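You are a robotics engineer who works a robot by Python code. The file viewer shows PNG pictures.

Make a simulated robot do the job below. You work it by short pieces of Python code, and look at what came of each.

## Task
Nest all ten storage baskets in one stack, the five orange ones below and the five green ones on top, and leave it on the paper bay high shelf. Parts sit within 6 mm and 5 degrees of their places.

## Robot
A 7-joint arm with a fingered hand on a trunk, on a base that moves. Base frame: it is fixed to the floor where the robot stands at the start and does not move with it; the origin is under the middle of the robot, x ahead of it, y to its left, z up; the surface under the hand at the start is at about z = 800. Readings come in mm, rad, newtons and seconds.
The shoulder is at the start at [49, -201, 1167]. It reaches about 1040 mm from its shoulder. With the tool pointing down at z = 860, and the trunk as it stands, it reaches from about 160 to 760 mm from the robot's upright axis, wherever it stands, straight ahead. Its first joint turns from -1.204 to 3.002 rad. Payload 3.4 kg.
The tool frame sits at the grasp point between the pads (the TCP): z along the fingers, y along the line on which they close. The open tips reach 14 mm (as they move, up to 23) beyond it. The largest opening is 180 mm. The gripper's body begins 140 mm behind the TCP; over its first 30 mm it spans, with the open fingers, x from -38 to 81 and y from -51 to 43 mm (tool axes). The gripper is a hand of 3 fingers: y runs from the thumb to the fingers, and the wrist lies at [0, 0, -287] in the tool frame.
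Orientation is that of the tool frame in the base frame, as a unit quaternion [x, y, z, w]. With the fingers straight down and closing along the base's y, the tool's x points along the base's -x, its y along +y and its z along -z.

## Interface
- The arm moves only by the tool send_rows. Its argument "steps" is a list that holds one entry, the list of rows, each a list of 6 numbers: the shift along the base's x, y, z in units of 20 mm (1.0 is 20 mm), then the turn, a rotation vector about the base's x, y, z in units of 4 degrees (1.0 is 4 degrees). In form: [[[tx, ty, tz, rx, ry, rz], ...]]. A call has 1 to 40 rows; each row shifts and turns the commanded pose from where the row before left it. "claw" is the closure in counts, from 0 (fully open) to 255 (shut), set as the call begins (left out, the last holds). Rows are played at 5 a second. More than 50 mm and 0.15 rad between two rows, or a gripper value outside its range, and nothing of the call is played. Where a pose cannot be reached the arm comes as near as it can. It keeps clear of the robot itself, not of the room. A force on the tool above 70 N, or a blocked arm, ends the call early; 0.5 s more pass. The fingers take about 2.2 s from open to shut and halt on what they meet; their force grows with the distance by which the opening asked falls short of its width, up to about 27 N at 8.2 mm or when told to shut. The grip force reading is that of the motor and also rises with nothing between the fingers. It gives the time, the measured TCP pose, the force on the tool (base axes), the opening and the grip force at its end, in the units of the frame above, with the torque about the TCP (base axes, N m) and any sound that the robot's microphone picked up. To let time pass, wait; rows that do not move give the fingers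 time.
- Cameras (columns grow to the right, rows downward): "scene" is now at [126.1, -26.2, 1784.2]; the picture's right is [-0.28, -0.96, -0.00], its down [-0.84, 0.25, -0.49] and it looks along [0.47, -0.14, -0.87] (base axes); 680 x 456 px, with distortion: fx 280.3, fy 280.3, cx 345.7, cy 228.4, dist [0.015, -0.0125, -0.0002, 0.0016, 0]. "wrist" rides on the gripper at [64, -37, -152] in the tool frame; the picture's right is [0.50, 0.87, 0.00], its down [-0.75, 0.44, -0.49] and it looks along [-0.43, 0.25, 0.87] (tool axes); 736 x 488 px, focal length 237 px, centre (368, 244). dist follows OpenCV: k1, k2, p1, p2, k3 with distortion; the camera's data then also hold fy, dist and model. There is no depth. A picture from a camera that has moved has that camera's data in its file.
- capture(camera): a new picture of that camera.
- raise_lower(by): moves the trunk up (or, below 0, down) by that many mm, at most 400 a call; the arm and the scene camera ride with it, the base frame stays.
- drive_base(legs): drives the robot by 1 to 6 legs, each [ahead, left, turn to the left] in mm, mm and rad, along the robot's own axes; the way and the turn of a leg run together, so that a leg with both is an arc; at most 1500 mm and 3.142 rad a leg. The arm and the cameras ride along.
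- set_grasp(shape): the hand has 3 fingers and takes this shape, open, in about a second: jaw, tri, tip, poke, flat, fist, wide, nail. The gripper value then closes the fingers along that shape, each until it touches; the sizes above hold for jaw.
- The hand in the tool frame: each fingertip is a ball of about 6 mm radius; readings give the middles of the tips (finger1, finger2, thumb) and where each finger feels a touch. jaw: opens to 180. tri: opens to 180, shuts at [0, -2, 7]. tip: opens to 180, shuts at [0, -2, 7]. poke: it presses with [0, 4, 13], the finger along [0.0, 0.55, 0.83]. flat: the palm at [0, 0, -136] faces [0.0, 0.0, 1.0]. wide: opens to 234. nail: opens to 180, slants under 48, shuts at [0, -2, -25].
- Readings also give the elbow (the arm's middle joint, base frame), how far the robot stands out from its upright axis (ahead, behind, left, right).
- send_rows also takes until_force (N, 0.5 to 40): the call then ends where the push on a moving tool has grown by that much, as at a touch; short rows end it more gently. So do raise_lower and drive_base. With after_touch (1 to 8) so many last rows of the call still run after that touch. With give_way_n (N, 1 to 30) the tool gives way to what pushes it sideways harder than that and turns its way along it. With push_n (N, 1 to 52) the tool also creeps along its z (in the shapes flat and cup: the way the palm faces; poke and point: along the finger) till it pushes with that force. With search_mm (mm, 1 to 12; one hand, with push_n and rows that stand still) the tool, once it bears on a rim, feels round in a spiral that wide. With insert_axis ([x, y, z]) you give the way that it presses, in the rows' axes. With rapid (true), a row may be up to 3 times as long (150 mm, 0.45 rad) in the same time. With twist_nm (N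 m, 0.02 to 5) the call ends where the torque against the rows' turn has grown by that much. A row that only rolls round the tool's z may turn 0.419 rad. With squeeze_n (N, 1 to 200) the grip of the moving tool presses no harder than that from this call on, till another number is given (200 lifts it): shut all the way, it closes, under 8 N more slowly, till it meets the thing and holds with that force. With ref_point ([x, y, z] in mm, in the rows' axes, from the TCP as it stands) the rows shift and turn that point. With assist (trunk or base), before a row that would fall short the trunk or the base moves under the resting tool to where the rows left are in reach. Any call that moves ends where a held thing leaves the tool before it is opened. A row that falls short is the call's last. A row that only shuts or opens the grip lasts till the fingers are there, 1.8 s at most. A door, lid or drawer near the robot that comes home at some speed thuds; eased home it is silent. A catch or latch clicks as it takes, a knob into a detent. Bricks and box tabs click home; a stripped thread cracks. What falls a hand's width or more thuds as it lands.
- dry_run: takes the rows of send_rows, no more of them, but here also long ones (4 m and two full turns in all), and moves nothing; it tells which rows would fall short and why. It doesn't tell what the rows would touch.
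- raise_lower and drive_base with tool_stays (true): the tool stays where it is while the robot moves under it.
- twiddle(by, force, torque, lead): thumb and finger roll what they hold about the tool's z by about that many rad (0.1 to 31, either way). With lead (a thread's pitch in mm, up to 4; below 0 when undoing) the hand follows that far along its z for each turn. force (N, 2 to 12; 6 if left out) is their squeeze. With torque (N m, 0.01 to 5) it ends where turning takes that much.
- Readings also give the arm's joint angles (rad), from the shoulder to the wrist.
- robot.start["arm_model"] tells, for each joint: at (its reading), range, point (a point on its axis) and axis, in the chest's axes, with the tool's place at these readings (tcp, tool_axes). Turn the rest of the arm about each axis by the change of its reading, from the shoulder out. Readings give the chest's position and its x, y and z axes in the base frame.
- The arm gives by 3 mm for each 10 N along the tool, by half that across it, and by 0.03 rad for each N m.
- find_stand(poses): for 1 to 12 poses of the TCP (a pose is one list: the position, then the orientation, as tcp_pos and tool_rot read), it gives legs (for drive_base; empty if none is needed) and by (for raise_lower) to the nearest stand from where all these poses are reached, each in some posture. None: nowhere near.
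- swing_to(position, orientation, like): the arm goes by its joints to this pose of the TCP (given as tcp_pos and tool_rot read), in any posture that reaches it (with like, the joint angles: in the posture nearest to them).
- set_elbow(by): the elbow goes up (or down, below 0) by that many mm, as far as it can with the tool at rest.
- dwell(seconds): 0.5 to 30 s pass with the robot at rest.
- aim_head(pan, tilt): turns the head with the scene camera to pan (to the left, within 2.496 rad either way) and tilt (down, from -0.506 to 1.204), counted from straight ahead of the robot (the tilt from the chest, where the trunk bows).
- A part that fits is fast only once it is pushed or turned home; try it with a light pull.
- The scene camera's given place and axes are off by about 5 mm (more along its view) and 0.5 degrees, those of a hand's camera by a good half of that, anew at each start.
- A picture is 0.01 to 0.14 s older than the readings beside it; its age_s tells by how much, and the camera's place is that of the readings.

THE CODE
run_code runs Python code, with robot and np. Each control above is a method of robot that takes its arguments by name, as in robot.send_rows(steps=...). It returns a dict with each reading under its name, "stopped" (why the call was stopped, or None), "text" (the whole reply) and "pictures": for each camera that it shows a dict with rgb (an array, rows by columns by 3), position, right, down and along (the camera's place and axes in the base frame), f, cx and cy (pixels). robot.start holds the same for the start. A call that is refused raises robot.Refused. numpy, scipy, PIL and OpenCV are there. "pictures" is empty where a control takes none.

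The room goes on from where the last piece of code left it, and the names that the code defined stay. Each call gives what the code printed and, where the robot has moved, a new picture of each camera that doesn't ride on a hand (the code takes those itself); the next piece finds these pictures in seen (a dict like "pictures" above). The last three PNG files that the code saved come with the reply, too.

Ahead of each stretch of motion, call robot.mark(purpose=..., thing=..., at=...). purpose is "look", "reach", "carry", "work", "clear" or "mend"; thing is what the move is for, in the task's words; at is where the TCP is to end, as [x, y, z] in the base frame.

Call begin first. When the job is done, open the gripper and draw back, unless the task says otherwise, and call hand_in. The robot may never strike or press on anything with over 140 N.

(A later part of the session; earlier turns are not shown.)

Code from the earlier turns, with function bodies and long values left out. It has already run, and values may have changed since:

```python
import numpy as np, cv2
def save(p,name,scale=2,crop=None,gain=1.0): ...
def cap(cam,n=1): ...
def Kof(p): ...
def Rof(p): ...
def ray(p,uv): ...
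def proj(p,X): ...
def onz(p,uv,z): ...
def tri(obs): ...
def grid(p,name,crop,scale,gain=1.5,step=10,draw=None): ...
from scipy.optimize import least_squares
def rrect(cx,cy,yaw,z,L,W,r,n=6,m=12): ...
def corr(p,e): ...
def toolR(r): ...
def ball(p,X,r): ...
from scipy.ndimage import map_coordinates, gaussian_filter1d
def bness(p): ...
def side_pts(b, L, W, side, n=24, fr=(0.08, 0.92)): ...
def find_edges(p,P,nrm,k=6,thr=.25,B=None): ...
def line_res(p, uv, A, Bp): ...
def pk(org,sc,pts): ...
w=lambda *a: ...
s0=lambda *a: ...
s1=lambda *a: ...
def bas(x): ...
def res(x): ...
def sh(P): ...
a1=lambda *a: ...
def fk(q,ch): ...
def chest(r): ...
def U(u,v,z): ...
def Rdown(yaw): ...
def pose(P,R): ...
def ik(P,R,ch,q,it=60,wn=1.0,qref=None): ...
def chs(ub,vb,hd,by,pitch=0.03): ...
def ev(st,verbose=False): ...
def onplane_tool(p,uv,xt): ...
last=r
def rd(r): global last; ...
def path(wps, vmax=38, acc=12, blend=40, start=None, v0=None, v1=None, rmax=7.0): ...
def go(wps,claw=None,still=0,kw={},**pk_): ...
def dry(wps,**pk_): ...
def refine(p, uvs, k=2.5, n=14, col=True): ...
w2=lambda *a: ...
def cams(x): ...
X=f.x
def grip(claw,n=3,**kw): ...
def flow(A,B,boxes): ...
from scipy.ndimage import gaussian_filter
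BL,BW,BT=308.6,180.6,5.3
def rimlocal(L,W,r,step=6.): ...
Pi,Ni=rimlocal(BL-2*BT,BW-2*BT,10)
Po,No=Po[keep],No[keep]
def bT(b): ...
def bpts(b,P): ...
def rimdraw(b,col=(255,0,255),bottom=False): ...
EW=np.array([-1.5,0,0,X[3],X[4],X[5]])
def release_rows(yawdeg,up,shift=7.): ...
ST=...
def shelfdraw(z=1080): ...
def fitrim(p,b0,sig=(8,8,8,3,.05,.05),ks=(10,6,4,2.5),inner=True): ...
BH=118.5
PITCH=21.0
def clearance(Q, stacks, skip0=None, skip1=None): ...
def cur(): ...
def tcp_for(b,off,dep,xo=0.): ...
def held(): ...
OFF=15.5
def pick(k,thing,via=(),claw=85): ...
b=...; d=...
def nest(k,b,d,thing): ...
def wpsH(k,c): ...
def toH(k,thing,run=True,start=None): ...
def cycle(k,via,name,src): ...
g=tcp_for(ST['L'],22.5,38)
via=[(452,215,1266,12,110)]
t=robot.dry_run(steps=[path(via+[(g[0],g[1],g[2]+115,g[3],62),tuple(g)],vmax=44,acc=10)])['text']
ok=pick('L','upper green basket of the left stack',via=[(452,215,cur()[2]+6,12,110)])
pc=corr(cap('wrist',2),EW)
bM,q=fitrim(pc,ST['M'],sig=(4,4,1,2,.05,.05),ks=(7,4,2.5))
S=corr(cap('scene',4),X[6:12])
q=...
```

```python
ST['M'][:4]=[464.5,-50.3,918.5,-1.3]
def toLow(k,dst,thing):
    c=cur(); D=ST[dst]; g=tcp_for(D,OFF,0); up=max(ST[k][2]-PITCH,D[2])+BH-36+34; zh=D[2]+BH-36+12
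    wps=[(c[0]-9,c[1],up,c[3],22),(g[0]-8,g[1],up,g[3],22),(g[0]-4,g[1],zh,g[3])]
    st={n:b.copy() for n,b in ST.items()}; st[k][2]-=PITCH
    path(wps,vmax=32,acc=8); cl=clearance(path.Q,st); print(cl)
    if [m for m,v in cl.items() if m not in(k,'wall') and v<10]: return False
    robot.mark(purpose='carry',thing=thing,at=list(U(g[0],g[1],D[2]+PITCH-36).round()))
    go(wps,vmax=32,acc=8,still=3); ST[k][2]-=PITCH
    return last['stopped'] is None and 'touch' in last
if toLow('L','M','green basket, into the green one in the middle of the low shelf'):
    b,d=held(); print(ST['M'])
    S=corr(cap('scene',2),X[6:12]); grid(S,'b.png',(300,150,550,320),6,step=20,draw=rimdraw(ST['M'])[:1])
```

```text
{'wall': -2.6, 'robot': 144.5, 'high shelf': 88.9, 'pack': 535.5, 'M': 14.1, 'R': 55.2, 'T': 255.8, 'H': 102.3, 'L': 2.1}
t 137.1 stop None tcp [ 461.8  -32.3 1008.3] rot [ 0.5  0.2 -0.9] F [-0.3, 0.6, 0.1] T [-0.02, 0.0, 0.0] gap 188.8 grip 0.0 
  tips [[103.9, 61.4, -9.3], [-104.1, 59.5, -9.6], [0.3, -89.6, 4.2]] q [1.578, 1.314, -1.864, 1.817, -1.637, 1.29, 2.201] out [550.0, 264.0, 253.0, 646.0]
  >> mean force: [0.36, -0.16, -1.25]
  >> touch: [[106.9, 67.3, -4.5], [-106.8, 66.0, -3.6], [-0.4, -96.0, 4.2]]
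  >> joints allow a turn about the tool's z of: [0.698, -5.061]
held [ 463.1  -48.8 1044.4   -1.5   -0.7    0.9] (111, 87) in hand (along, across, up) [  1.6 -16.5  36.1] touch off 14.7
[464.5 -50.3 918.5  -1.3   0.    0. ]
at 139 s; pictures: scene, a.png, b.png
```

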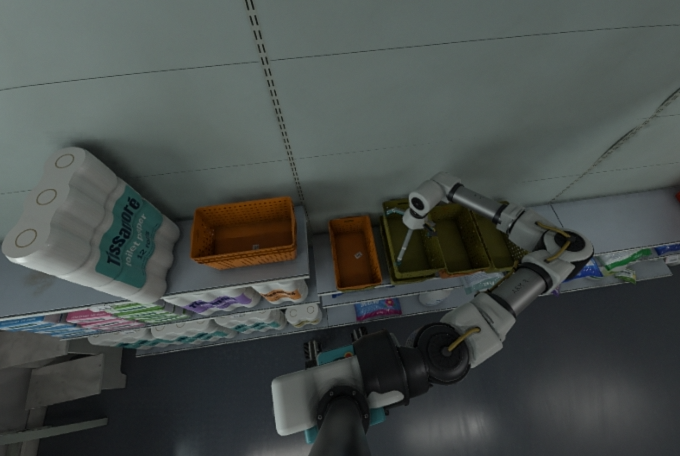

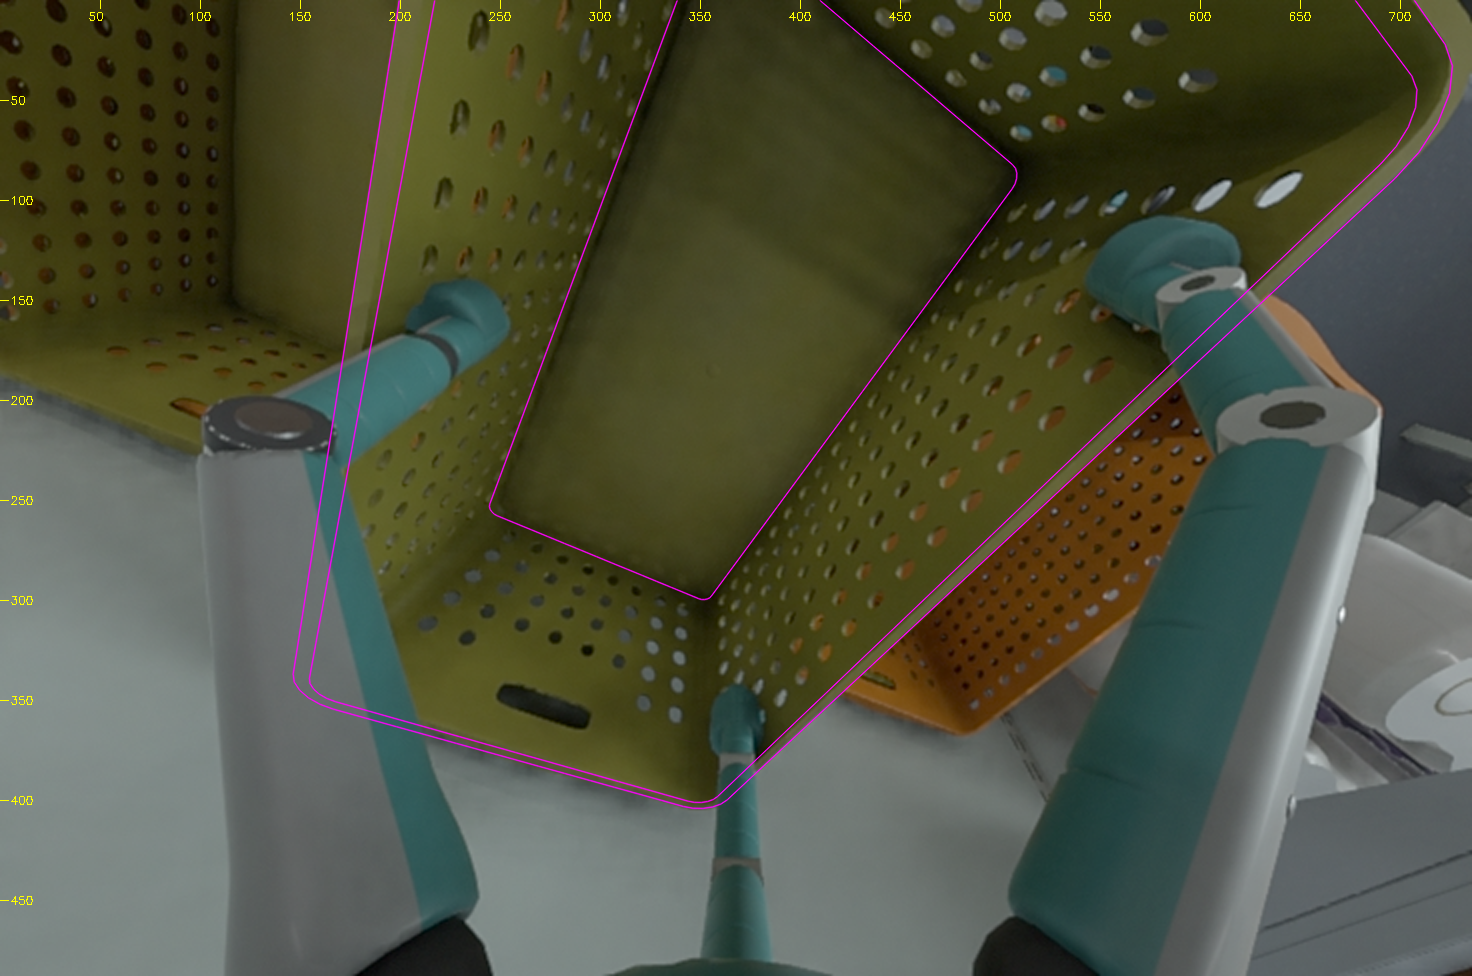

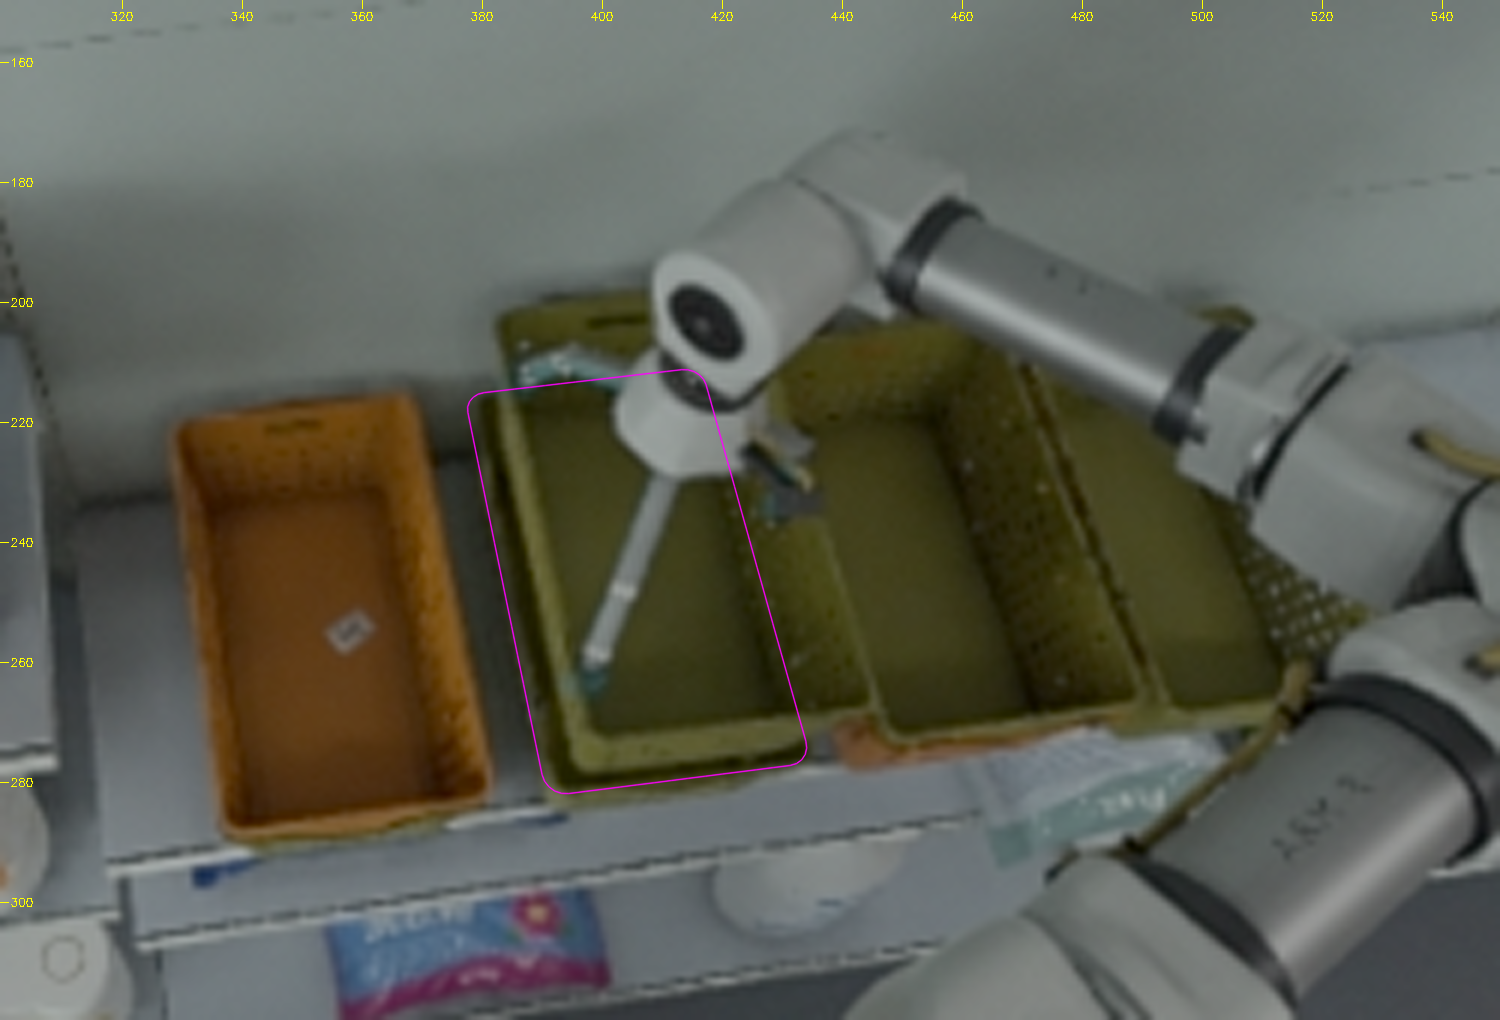

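```python
ok=nest('M',b,d,'green basket in the middle of the low shelf'); print(ok)
if ok:
    pc=corr(cap('wrist',2),EW); bL,q=fitrim(pc,ST['L'],sig=(4,4,1,2,.05,.05),ks=(5,3,2.5)); print('L wrist',bL.round(1),q,ST['L'].round(1))
    ST['L'][[0,1,3]]=(ST['L'][[0,1,3]]+bL[[0,1,3]])/2
    print(cycle('L',[],'fourth orange basket','the left stack'))
S=corr(cap('scene',2),X[6:12]); grid(S,'b.png',(160,130,540,320),4,step=20)
```

```text
seat at [463.1 -35.2 903.4  -0.7]
t 143.3 stop None tcp [462.9 -36.9 917.6] rot [ 0.  0. -1.] F [0.1, 0.1, -0.6] T [0.0, -0.04, 0.03] gap 188.7 grip 0.1 
  tips [[104.0, 59.8, -9.0], [-104.1, 60.5, -8.1], [-0.2, -91.3, 3.4]] q [1.403, 1.23, -1.908, 1.703, -1.712, 1.089, 2.208] out [550.0, 264.0, 253.0, 635.0]
  >> touch: [[107.3, 65.7, -4.3], [-107.2, 65.9, -4.0], [-0.2, -97.3, 4.2]]
  >> joints allow a turn about the tool's z of: [0.698, -5.061]
t 145.2 stop stopped in row 6: the force on the tool changed by as much as was asked; the commanded pose now lies on the row's line, as far along as the tool got tcp [463.5 -34.7 903.8] rot [-0.5 -0.5 -1. ] F [-0.6, -0.2, -0.9] T [-0.11, -0.04, -0.03] gap 188.7 grip 0.0 
  tips [[104.0, 59.8, -9.0], [-104.1, 60.5, -8.1], [-0.2, -91.3, 3.4]] q [1.375, 1.215, -1.909, 1.689, -1.735, 1.059, 2.222] out [551.0, 264.0, 253.0, 632.0]
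  >> touch: [[106.9, 66.5, -3.4], [-107.3, 66.1, -4.6], [-0.6, -97.2, 4.3]]
  >> joints allow a turn about the tool's z of: [0.698, -5.061]
  >> stopped in row 6: the force on the tool changed by as much as was asked; the commanded pose now lies on the row's line, as far along as the tool got
down at [463.5 -34.7 903.8  -1. ] against 903.4
t 147.2 stop None tcp [463.1 -26.9 976.7] rot [ 0.2 -0.1 -0.9] F [0.0, -0.4, -0.3] T [0.05, -0.01, -0.02] gap 157.1 grip 0.0 
  tips [[72.5, 42.2, 8.2], [-73.9, 42.0, 6.9], [0.0, -84.0, 7.5]] q [1.464, 1.279, -1.833, 1.785, -1.686, 1.218, 2.22] out [524.0, 264.0, 253.0, 641.0]
  >> joints allow a turn about the tool's z of: [0.698, -5.061]
top now [460.3 -51.3 938.3  -1.3  -0.1   0.1] (140, 107) rise 19.8
True
L wrist [465.9 175.4 938.4  -0.8  -0.    0. ] (119, 93) [467.5 174.  939.5  -0.6   0.    0. ]
t 149.9 stop None tcp [466.5 197.4 900.6] rot [-0.3  0.  -0.9] F [0.1, -0.8, -0.4] T [0.02, 0.0, -0.01] gap 157.1 grip 0.0 
  tips [[72.5, 42.2, 8.2], [-73.9, 42.0, 6.9], [0.0, -84.0, 7.5]] q [1.347, 0.742, -1.826, 1.702, -1.808, 1.201, 2.717] out [570.0, 262.0, 253.0, 523.0]
  >> joints allow a turn about the tool's z of: [0.349, -5.585]
seen [466.  172.  939.   -0.7  -0.    0. ] (122, 78) tcp-basket [  0.5  25.4 -38.4]
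t 156.0 stop None tcp [465.9 187.5 899.8] rot [-0.3  0.1 -1. ] F [0.3, 1.4, 0.9] T [-0.12, 0.04, 0.0] gap 189.6 grip 0.0 
  tips [[105.1, 59.8, -9.1], [-105.4, 58.7, -9.0], [-0.3, -90.7, 4.0]] q [1.347, 0.761, -1.827, 1.705, -1.808, 1.201, 2.704] out [579.0, 262.0, 253.0, 528.0]
  >> mean force: [-0.05, 1.08, -0.06]
  >> touch: [[107.5, 65.4, -4.3], [-109.2, 65.4, -3.7], [-0.1, -97.3, 4.7]]
  >> joints allow a turn about the tool's z of: [0.349, -5.585]
rows 25 {'wall': 0.1, 'robot': 108.1, 'high shelf': 80.1, 'pack': 109.6, 'M': 42.0, 'R': 263.2, 'T': 463.9, 'H': 16.1, 'L': 1.1}
t 162.1 stop None tcp [ 462.9  527.7 1333.6] rot [ 0.4  0.1 90.1] F [0.1, 0.0, -1.3] T [0.04, 0.03, 0.0] gap 189.0 grip 0.1 
  tips [[105.3, 59.1, -9.0], [-105.4, 58.7, -9.0], [-0.3, -90.7, 4.0]] q [1.936, -0.065, -1.518, 1.045, -1.264, 1.772, 1.253] out [601.0, 260.0, 305.0, 265.0]
  >> mean force: [0.35, 0.03, -1.5]
  >> touch: [[107.8, 65.4, -4.1], [-108.7, 64.9, -3.7], [0.3, -97.1, 3.6]]
  >> joints allow a turn about the tool's z of: [1.745, -4.189]
held [ 480.3  530.  1372.1   89.5   -0.5   -0.6] (110, 89) in hand (along, across, up) [  2.3 -17.4  38.5] touch off 16.0
seat at [ 462.8  525.7 1221.8   90.3]
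t 166.0 stop None tcp [ 463.8  527.2 1235.6] rot [-0.1  0.  90.4] F [-0.6, 0.0, -1.8] T [-0.04, 0.02, -0.1] gap 189.4 grip 0.1 
  tips [[103.7, 59.5, -8.3], [-104.6, 59.7, -7.8], [-0.3, -90.7, 4.0]] q [1.808, -0.024, -1.588, 1.183, -1.347, 1.635, 1.307] out [598.0, 260.0, 303.0, 263.0]
  >> touch: [[107.0, 64.7, -4.4], [-108.1, 65.7, -3.6], [0.0, -97.1, 2.6]]
  >> joints allow a turn about the tool's z of: [1.745, -4.189]
t 167.7 stop stopped in row 6: the force on the tool changed by as much as was asked; the commanded pose now lies on the row's line, as far along as the tool got tcp [ 464.1  525.6 1224.1] rot [ 0.4 -0.1 90.6] F [-0.6, -0.2, 1.0] T [0.2, 0.17, 0.04] gap 187.9 grip 0.1 
  tips [[103.3, 60.1, -8.1], [-103.3, 59.0, -8.0], [-0.3, -90.7, 4.0]] q [1.791, -0.017, -1.595, 1.194, -1.354, 1.62, 1.307] out [599.0, 260.0, 300.0, 263.0]
  >> touch: [[107.0, 65.9, -4.3], [-105.9, 65.9, -4.2], [0.8, -96.9, 1.6]]
  >> joints allow a turn about the tool's z of: [1.745, -4.189]
  >> stopped in row 6: the force on the tool changed by as much as was asked; the commanded pose now lies on the row's line, as far along as the tool got
down at [ 464.1  525.6 1224.1   90.6] against 1221.8
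t 169.8 stop None tcp [ 455.8  526.  1296.4] rot [ 0.1 -0.1 90.6] F [0.0, 0.6, 0.4] T [0.0, 0.04, 0.0] gap 154.9 grip 0.1 
  tips [[73.0, 41.8, 5.9], [-72.5, 41.9, 6.7], [0.3, -84.6, 7.5]] q [1.887, -0.035, -1.538, 1.143, -1.295, 1.716, 1.295] out [592.0, 260.0, 274.0, 264.0]
  >> joints allow a turn about the tool's z of: [1.745, -4.189]
top now [ 480.   527.8 1262.4   90.2   -0.     0.1] (165, 145) rise 23.0
True
at 170 s; pictures: scene, a.png, b.png
```

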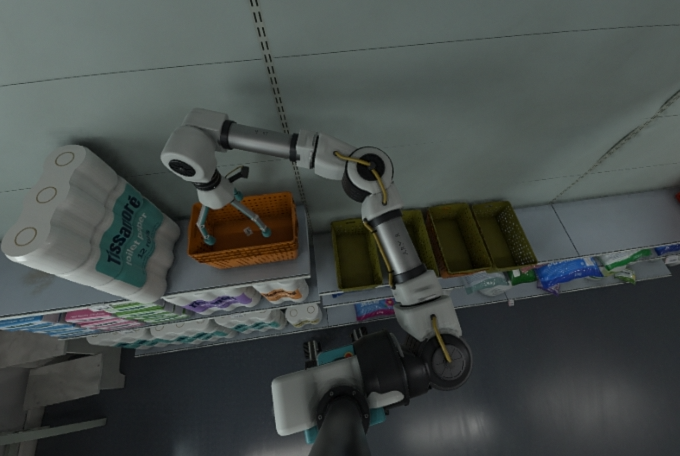

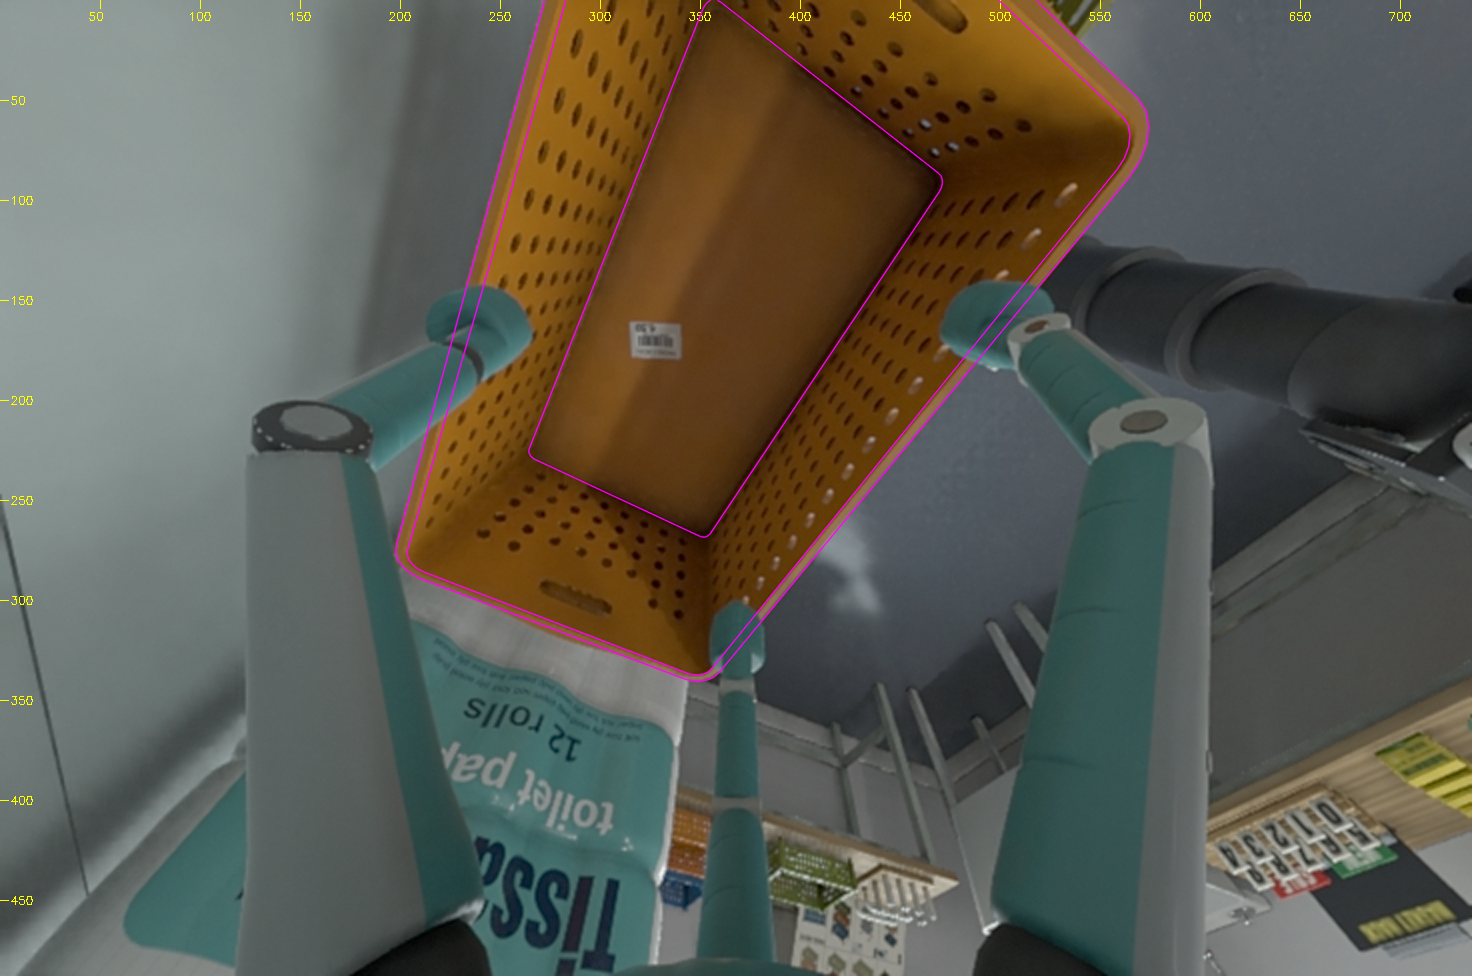

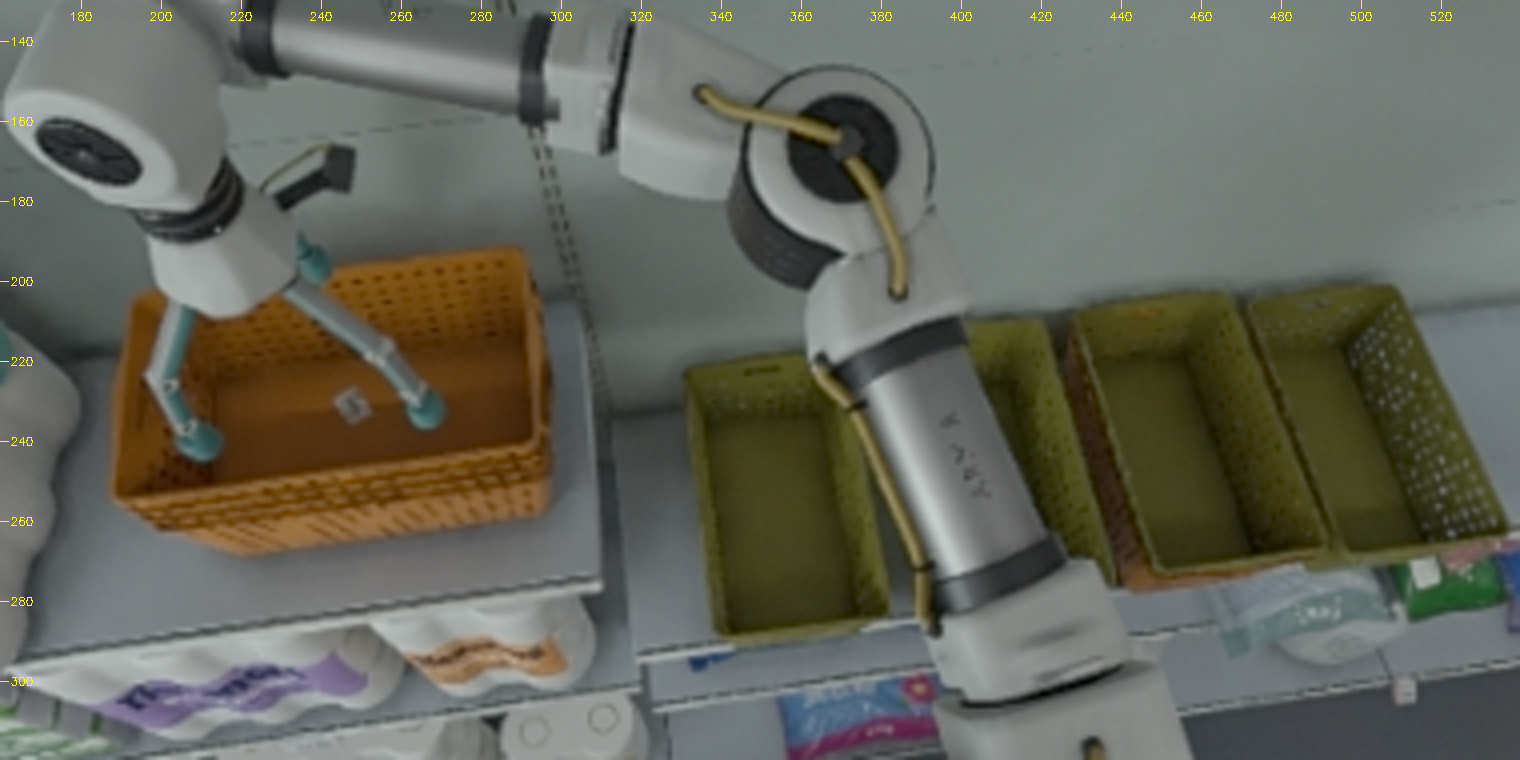

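```python
PITCH=21.5; ST['H'][2]=1262.2; ST['R'][:4]=[465,-273,940,0]; ST['M'][:4]=[461.5,-51,939,-1.3]
def pick(k,thing,via=(),claw=85):
    g=tcp_for(ST[k],22.5,38)
    wps=list(via)+[(g[0],g[1],g[2]+115,g[3],62),tuple(g)]
    t=robot.dry_run(steps=[path(wps,vmax=44,acc=10)])['text']
    if not t.startswith('every row'): print(t); return False
    robot.mark(purpose='reach',thing=thing,at=list(U(*g[:3]).round()))
    go(wps,claw=claw,vmax=44,acc=10)
    if last['stopped']: return False
    pc=corr(cap('wrist',1),EW); b,q=fitrim(pc,ST[k],ks=(7,4,2.5)); c=cur()
    print('seen',b.round(1),q,'tcp-basket',(c[:3]-b[:3]).round(1))
    if np.abs(c[:3]-b[:3]-[0,23.5,-38]).max()>6:
        grid(pc,'a.png',(0,0,736,488),2,step=50,draw=rimdraw(b,bottom=True)); return False
    sh_=np.clip((c[1]-(b[1]+2.))-17,3,8); d=-toolR(last)[:,1]*sh_/20; d[2]=0
    z6=[0.]*6; h=list(map(float,np.r_[d/2,0,0,0]))
    rd(robot.send_rows(steps=[[z6,h,h,z6,z6]],claw=8))
    return last['stopped'] is None and 'touch' in last and all(t is not None for t in last['touch'])
ok=pick('R','green basket of the right stack',via=[(448,220,cur()[2]+8,52,150)])
if ok and toLow('R','M','green basket, into the green ones in the middle of the low shelf'):
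    b,d=held(); print(ST['M'])
    if np.abs(b[:2]-ST['M'][:2]).max()<7 and abs(d[2]-36)<5 and np.abs(b[4:]).max()<2.5 and -2.3<last['mean force'][2]<-.6:
        print(nest('M',b,d,'green basket in the middle of the low shelf'))
S=corr(cap('scene',2),X[6:12]); grid(S,'b.png',(160,130,540,320),4,step=20)
```

```text
t 175.5 stop None tcp [ 464.9 -250.   902.3] rot [ 0.1  0.1 -0.3] F [-0.5, -0.7, -0.1] T [-0.02, -0.01, 0.0] gap 155.3 grip 0.1 
  tips [[73.0, 41.8, 5.9], [-72.5, 41.9, 6.7], [0.3, -84.6, 7.5]] q [1.307, 1.421, -1.864, 1.314, -1.463, 1.025, 1.548] out [503.0, 265.0, 253.0, 701.0]
  >> joints allow a turn about the tool's z of: [1.396, -4.538]
seen [ 461.3 -272.9  942.1   -0.4   -0.     0. ] (100, 56) tcp-basket [  3.6  22.9 -39.8]
t 181.7 stop None tcp [ 465.2 -254.4  902.4] rot [ 0.1  0.1 -0.3] F [-0.7, 1.3, -0.3] T [-0.01, 0.03, 0.03] gap 190.2 grip 0.1 
  tips [[105.3, 57.7, -9.0], [-104.9, 59.0, -9.5], [-0.3, -92.5, 3.4]] q [1.306, 1.421, -1.862, 1.304, -1.457, 1.026, 1.539] out [532.0, 265.0, 253.0, 705.0]
  >> mean force: [-0.29, 0.2, -0.58]
  >> touch: [[108.0, 64.4, -4.1], [-109.5, 65.0, -4.1], [0.0, -98.3, 4.1]]
  >> joints allow a turn about the tool's z of: [1.396, -4.363]
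{'wall': 0.6, 'robot': 141.7, 'high shelf': 311.2, 'pack': 757.5, 'L': 67.6, 'M': 14.1, 'T': 27.8, 'H': 324.6, 'R': 0.0}
t 185.5 stop None tcp [ 458.6  -34.2 1034. ] rot [ 0.   0.  -1.4] F [-0.3, -0.5, -1.3] T [0.0, -0.04, 0.01] gap 190.1 grip 0.0 
  tips [[103.8, 58.2, -7.9], [-103.9, 60.1, -8.3], [-0.3, -92.5, 3.4]] q [1.445, 1.337, -1.66, 1.843, -1.663, 1.375, 2.217] out [548.0, 264.0, 253.0, 647.0]
  >> mean force: [0.15, -0.07, -1.49]
  >> touch: [[107.8, 64.0, -2.6], [-106.5, 65.2, -4.2], [-0.4, -97.7, 0.2]]
  >> joints allow a turn about the tool's z of: [0.698, -5.061]
held [ 462.3  -51.2 1069.1   -1.4   -1.6   -0.4] (111, 78) in hand (along, across, up) [  4.2 -16.9  35.1] touch off 16.6
[461.5 -51.  939.   -1.3   0.    0. ]
seat at [457.7 -34.7 925.4  -1.4]
t 189.3 stop None tcp [457.2 -34.1 936.3] rot [ 0.   0.1 -1.4] F [0.9, -0.6, -0.4] T [0.03, 0.07, -0.02] gap 189.3 grip 0.1 
  tips [[104.1, 58.6, -8.8], [-104.1, 61.1, -9.0], [-0.2, -90.9, 4.4]] q [1.306, 1.278, -1.717, 1.759, -1.737, 1.196, 2.218] out [546.0, 264.0, 253.0, 639.0]
  >> touch: [[108.5, 64.2, -4.6], [-106.6, 67.0, -4.1], [-1.0, -97.6, 1.0]]
  >> joints allow a turn about the tool's z of: [0.698, -5.061]
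t 190.7 stop stopped in row 4: the force on the tool changed by as much as was asked; the commanded pose now lies on the row's line, as far along as the tool got tcp [457.6 -36.5 930.8] rot [ 0.   0.  -1.4] F [-0.3, -0.7, -1.1] T [0.0, 0.0, 0.02] gap 190.0 grip 0.0 
  tips [[103.6, 59.8, -8.2], [-103.6, 62.0, -8.4], [-0.2, -90.9, 4.4]] q [1.293, 1.274, -1.717, 1.752, -1.742, 1.183, 2.217] out [546.0, 264.0, 253.0, 639.0]
  >> touch: [[107.6, 65.3, -4.0], [-107.1, 66.4, -4.5], [-1.5, -97.5, 0.3]]
  >> joints allow a turn about the tool's z of: [0.698, -5.061]
  >> stopped in row 4: the force on the tool changed by as much as was asked; the commanded pose now lies on the row's line, as far along as the tool got
down at [457.6 -36.5 930.8  -1.4] against 925.4
False
at 191 s; pictures: scene, a.png, b.png
```

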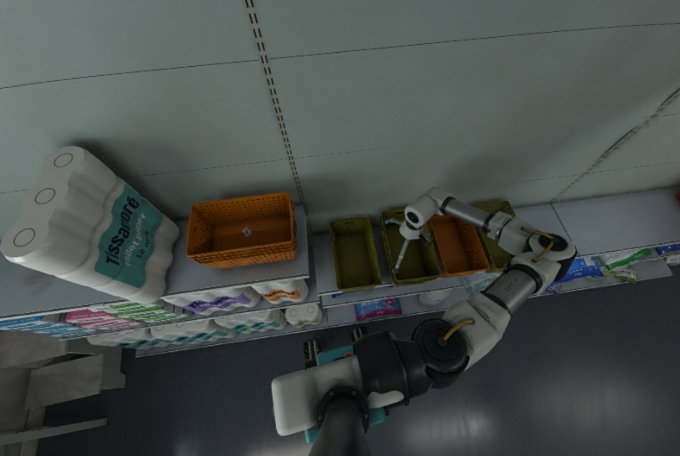

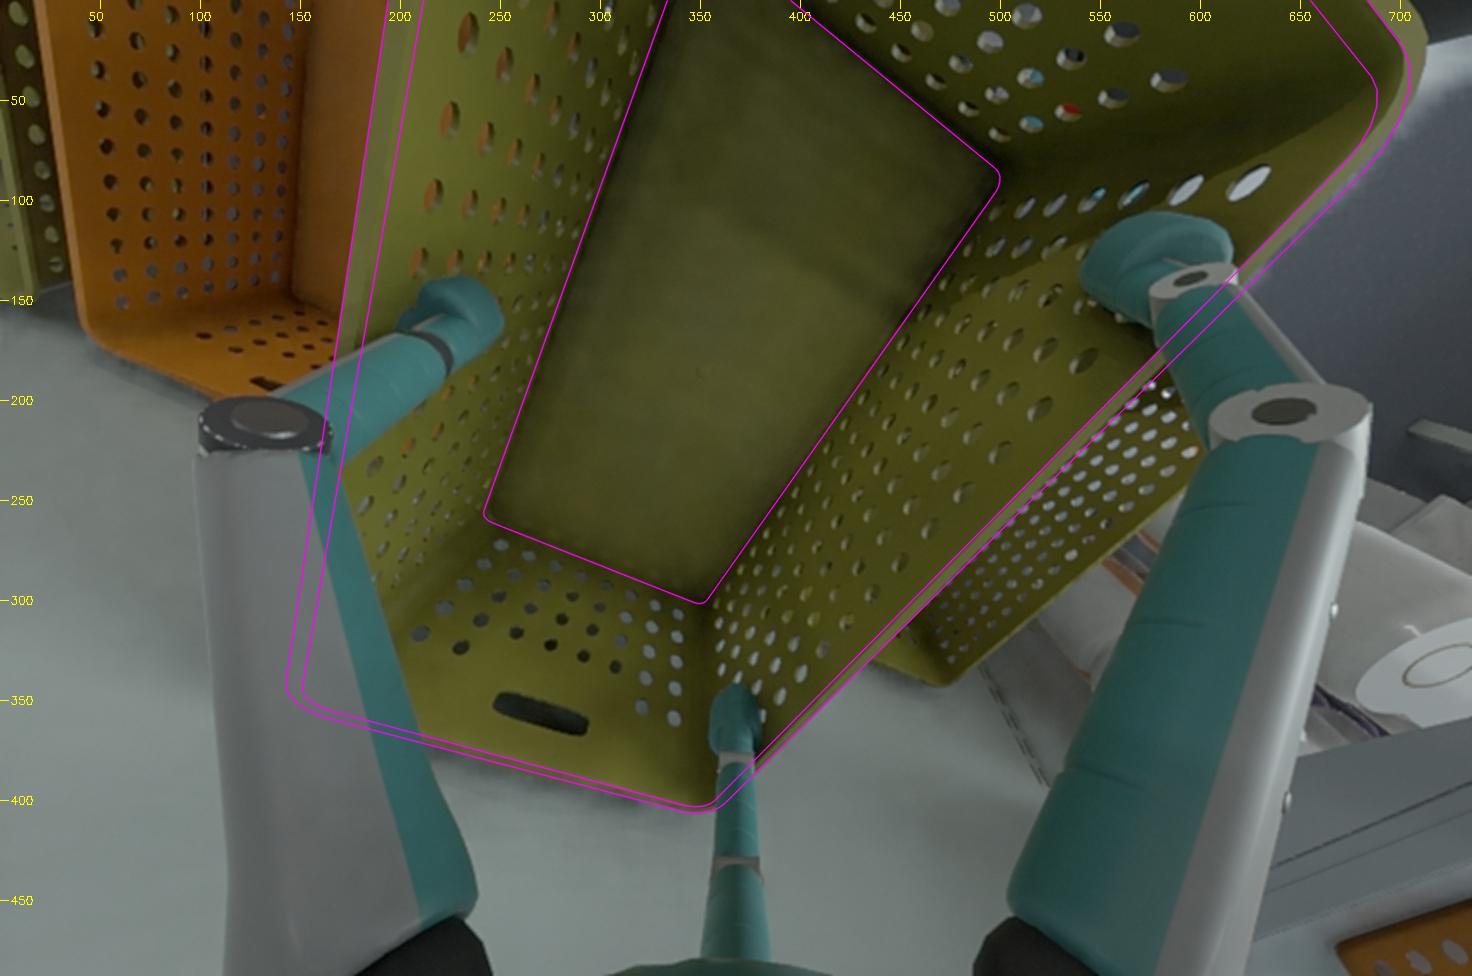

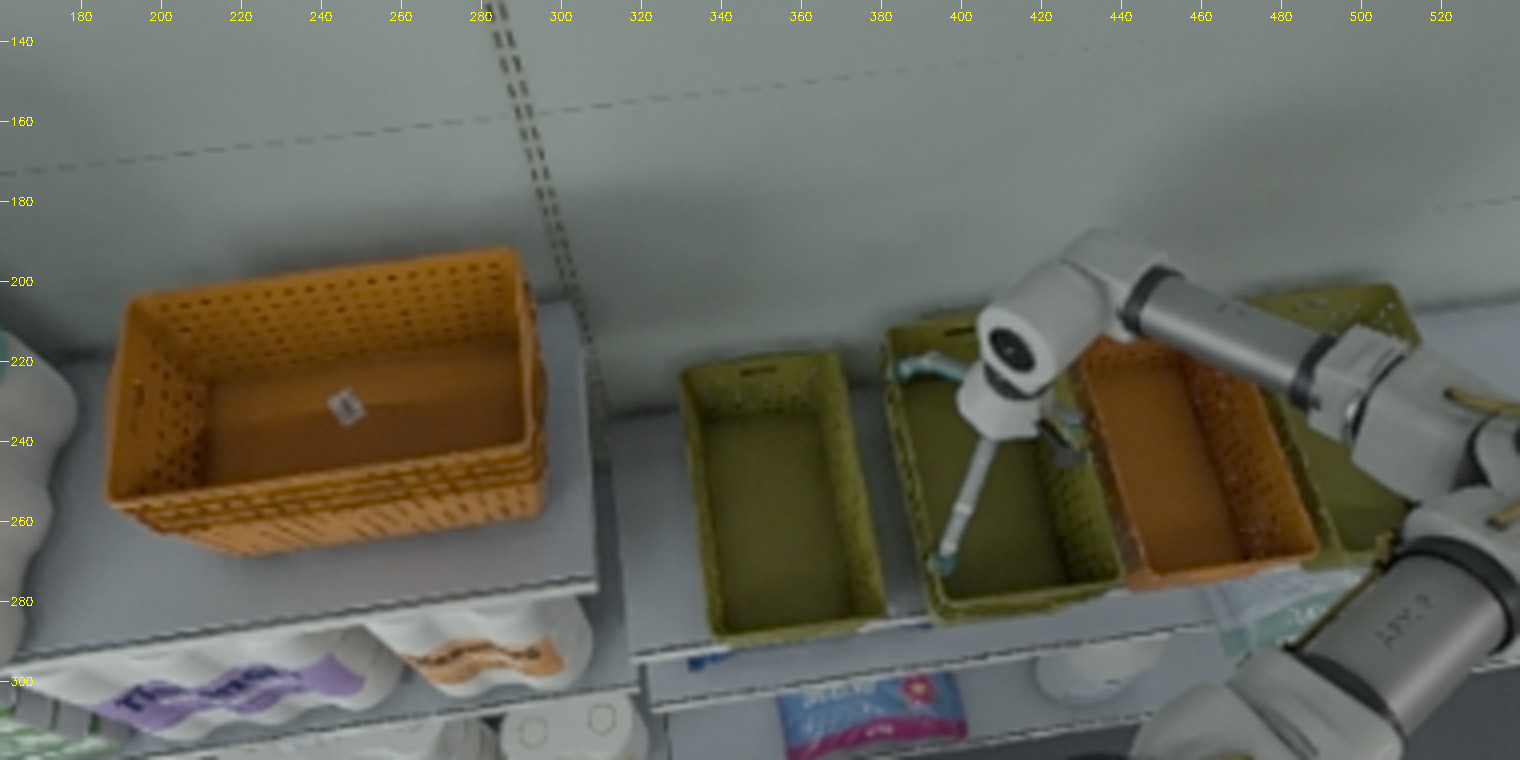

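```python
def fitrim(p,b0,sig=(8,8,8,3,.05,.05),ks=(10,6,4,2.5),inner=True):
    I=p['rgb'].astype(float); I=255*(I/255)**.6; I=np.stack([gaussian_filter(I[...,c],.7) for c in range(3)],-1); H,W_=I.shape[:2]
    A=p['rgb'].astype(float); B=bness(p); teal=(A[...,2]>A[...,0]*1.25+3)&(A[...,1]>A[...,0]*1.25+3)
    teal=cv2.dilate(cv2.morphologyEx(teal.astype(np.uint8),cv2.MORPH_OPEN,np.ones((5,5))),np.ones((7,7)))>0
    b=np.array(b0,float); b0=b.copy()
    for k in ks:
        sets=[(Po,No,1)]+([(Pi,Ni,0)] if inner else []); PP=[];QQ=[];NN=[];WW=[]
        for P,N,outer in sets:
            Xw=bpts(b,P); ok=(Xw-p['position'])@p['along']>20
            P,N,Xw=P[ok],N[ok],Xw[ok]
            uv=proj(p,Xw); tt=proj(p,bpts(b,P+np.c_[-N[:,1],N[:,0],0*N[:,0]]))-uv; tt/=np.linalg.norm(tt,axis=1)[:,None]; n=np.c_[tt[:,1],-tt[:,0]]
            sc=((proj(p,bpts(b,P+N))-uv)*n).sum(1); n*=np.sign(sc)[:,None]
            ss=np.arange(-k,k+.01,.25)
            for Pl,q,m,t_,c_ in zip(P,uv,n,tt,np.abs(sc)):
                if not(3<q[0]<W_-4 and 3<q[1]<H-4) or teal[int(q[1]),int(q[0])]: continue
                if not outer and c_*BT<max(4,k*.9): continue
                qi=np.clip(q-m*(k+1),0,[W_-1,H-1]).astype(int)
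                if B[qi[1],qi[0]]<.3: continue
                prof=0
                for dt in (-1.5,0,1.5):
                    xy=q+t_*dt+np.outer(ss,m); prof=prof+np.array([map_coordinates(I[...,c],[xy[:,1],xy[:,0]],order=1,mode='nearest') for c in range(3)])
                G=np.gradient(prof/3,axis=1)*4; g=np.linalg.norm(G,axis=0); Gh=G[0]-G[2]
                if outer:
                    qo=np.clip(q+m*(k+1),0,[W_-1,H-1]).astype(int)
                    if B[qo[1],qo[0]]<.15: g=np.maximum(-Gh,0)*1.5
                    else: g=np.where(G.sum(0)<0,g,np.abs(G[0]-G[1]*1.1))
                else: g=np.where(Gh>-1.5,np.maximum(G.sum(0),0)/1.7,0)
                i=int(np.argmax(g*np.exp(-.5*(ss/k/1.2)**2)))
                if 0<i<len(ss)-1 and g[i]>2.5: PP.append(Pl);QQ.append(q+ss[i]*m);NN.append(m);WW.append(min(1,g[i]/10)*(1 if outer else .6))
        PP,QQ,NN,WW=map(np.array,(PP,QQ,NN,WW)); fs=max(.6,k/4)
        def fn(x):
            e=((proj(p,bpts(x,PP))-QQ)*NN).sum(1); return np.r_[np.sign(e)*fs*np.sqrt(np.log1p((e/fs)**2))*WW,(x-b0)/np.array(sig)]
        b=least_squares(fn,b).x
    e=np.abs(((proj(p,bpts(b,PP))-QQ)*NN).sum(1))
    return b,(len(e),int((e<1).sum()))
def letgo(k,thing):
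    H=ST[k]; c=cur(); e=tcp_for([c[0],c[1],c[2],c[3]],8,-72)
    robot.mark(purpose='clear',thing=thing,at=list(U(*e[:3]).round()))
    rd(robot.send_rows(steps=[release_rows(c[3],[8,18,26,20],shift=7.5)],claw=85))
    pc=corr(cap('wrist',2),EW); bn,q=fitrim(pc,(H[0],H[1],H[2]+PITCH,H[3],0,0),sig=(8,8,8,3,.3,.3),ks=(7,4,2.5)); print('top now',bn.round(1),q,'rise',round(bn[2]-H[2],1))
    grid(pc,'a.png',(0,0,736,488),2,step=50,draw=rimdraw(bn,bottom=True))
    ok=np.abs(bn[:3]-H[:3]-[0,0,PITCH]).max()<6
    ST[k]=np.r_[bn[:2],(bn[2]+H[2]+PITCH)/2,bn[3],0,0]
    return ok
def nest(k,b,d,thing):
    H=ST[k]; c=cur(); t=last['touch']; off=-((t[0][1]+t[1][1])/2+t[2][1])/2
    off=(off-d[1])/2-.5; yaw=c[3]+np.clip(H[3]-b[3],-1.5,1.5)*.7
    g=tcp_for([H[0],H[1],H[2]+PITCH,yaw],off,d[2],-d[0]); print('seat at',g.round(1))
    go([(g[0],g[1],c[2]-14,g[3],6),(g[0],g[1],g[2]+9,g[3])],vmax=22,acc=7,v1=5)
    if last['stopped'] or last['force'][2]>1.5: return False
    go([(g[0],g[1],g[2]-2.5,g[3])],vmax=3.5,acc=6,kw=dict(until_force=3.5))
    c=cur(); print('down at',c.round(1),'against',g[2].round(1))
    if abs(c[2]-g[2])>5: return False
    return letgo(k,thing)
b,d=held()
go([(459,-35,924,-1.4)],vmax=3.5,acc=6,kw=dict(until_force=3.5))
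if cur()[2]<928.5 and letgo('M','green basket in the middle of the low shelf'):
    pc=corr(cap('wrist',2),EW); bR,q=fitrim(pc,ST['R'],sig=(4,4,1,2,.05,.05),ks=(5,3,2.5)); print('R wrist',bR.round(1),q,ST['R'].round(1))
    S=corr(cap('scene',3),X[6:12]); grid(S,'b.png',(300,170,550,320),6,step=20,draw=sum([rimdraw(ST[k])[:1] for k in 'LMRT'],[]))
    grid(pc,'c.png',(0,0,736,488),2,step=50,draw=rimdraw(bR)[:1]+rimdraw(ST['R'],(0,255,255))[:1])
```

```text
held [458.9 -52.7 967.5  -1.5  -1.3  -0.1] (107, 79) in hand (along, across, up) [  1.7 -16.2  36.7] touch off 15.8
t 196.6 stop stopped in row 3: the force on the tool changed by as much as was asked; the commanded pose now lies on the row's line, as far along as the tool got tcp [456.8 -35.1 925.9] rot [ 0.5  0.8 -1.4] F [-1.5, -0.1, -0.2] T [0.11, 0.19, -0.01] gap 189.2 grip 0.1 
  tips [[104.2, 58.9, -8.8], [-104.3, 60.5, -9.5], [-0.2, -92.3, 3.4]] q [1.281, 1.265, -1.716, 1.733, -1.728, 1.176, 2.204] out [546.0, 264.0, 253.0, 637.0]
  >> touch: [[107.5, 65.4, -3.9], [-106.8, 65.4, -4.1], [-1.6, -98.7, 0.9]]
  >> joints allow a turn about the tool's z of: [0.698, -5.061]
  >> stopped in row 3: the force on the tool changed by as much as was asked; the commanded pose now lies on the row's line, as far along as the tool got
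t 198.6 stop None tcp [458.  -27.8 997.7] rot [-0.2  0.  -1.3] F [-0.4, 0.2, -0.5] T [0.0, -0.01, -0.02] gap 155.7 grip 0.0 
  tips [[73.0, 42.0, 7.4], [-72.5, 41.9, 8.3], [-0.1, -84.3, 7.1]] q [1.367, 1.311, -1.637, 1.831, -1.702, 1.333, 2.236] out [519.0, 264.0, 253.0, 643.0]
  >> joints allow a turn about the tool's z of: [0.698, -5.061]
top now [456.5 -49.7 960.8  -1.8  -0.2   0. ] (139, 124) rise 21.8
R wrist [ 465.2 -273.   918.4   -0.3    0.     0. ] (66, 33) [ 465.  -273.   918.5    0.     0.     0. ]
at 199 s; pictures: scene, a.png, b.png, c.png
```

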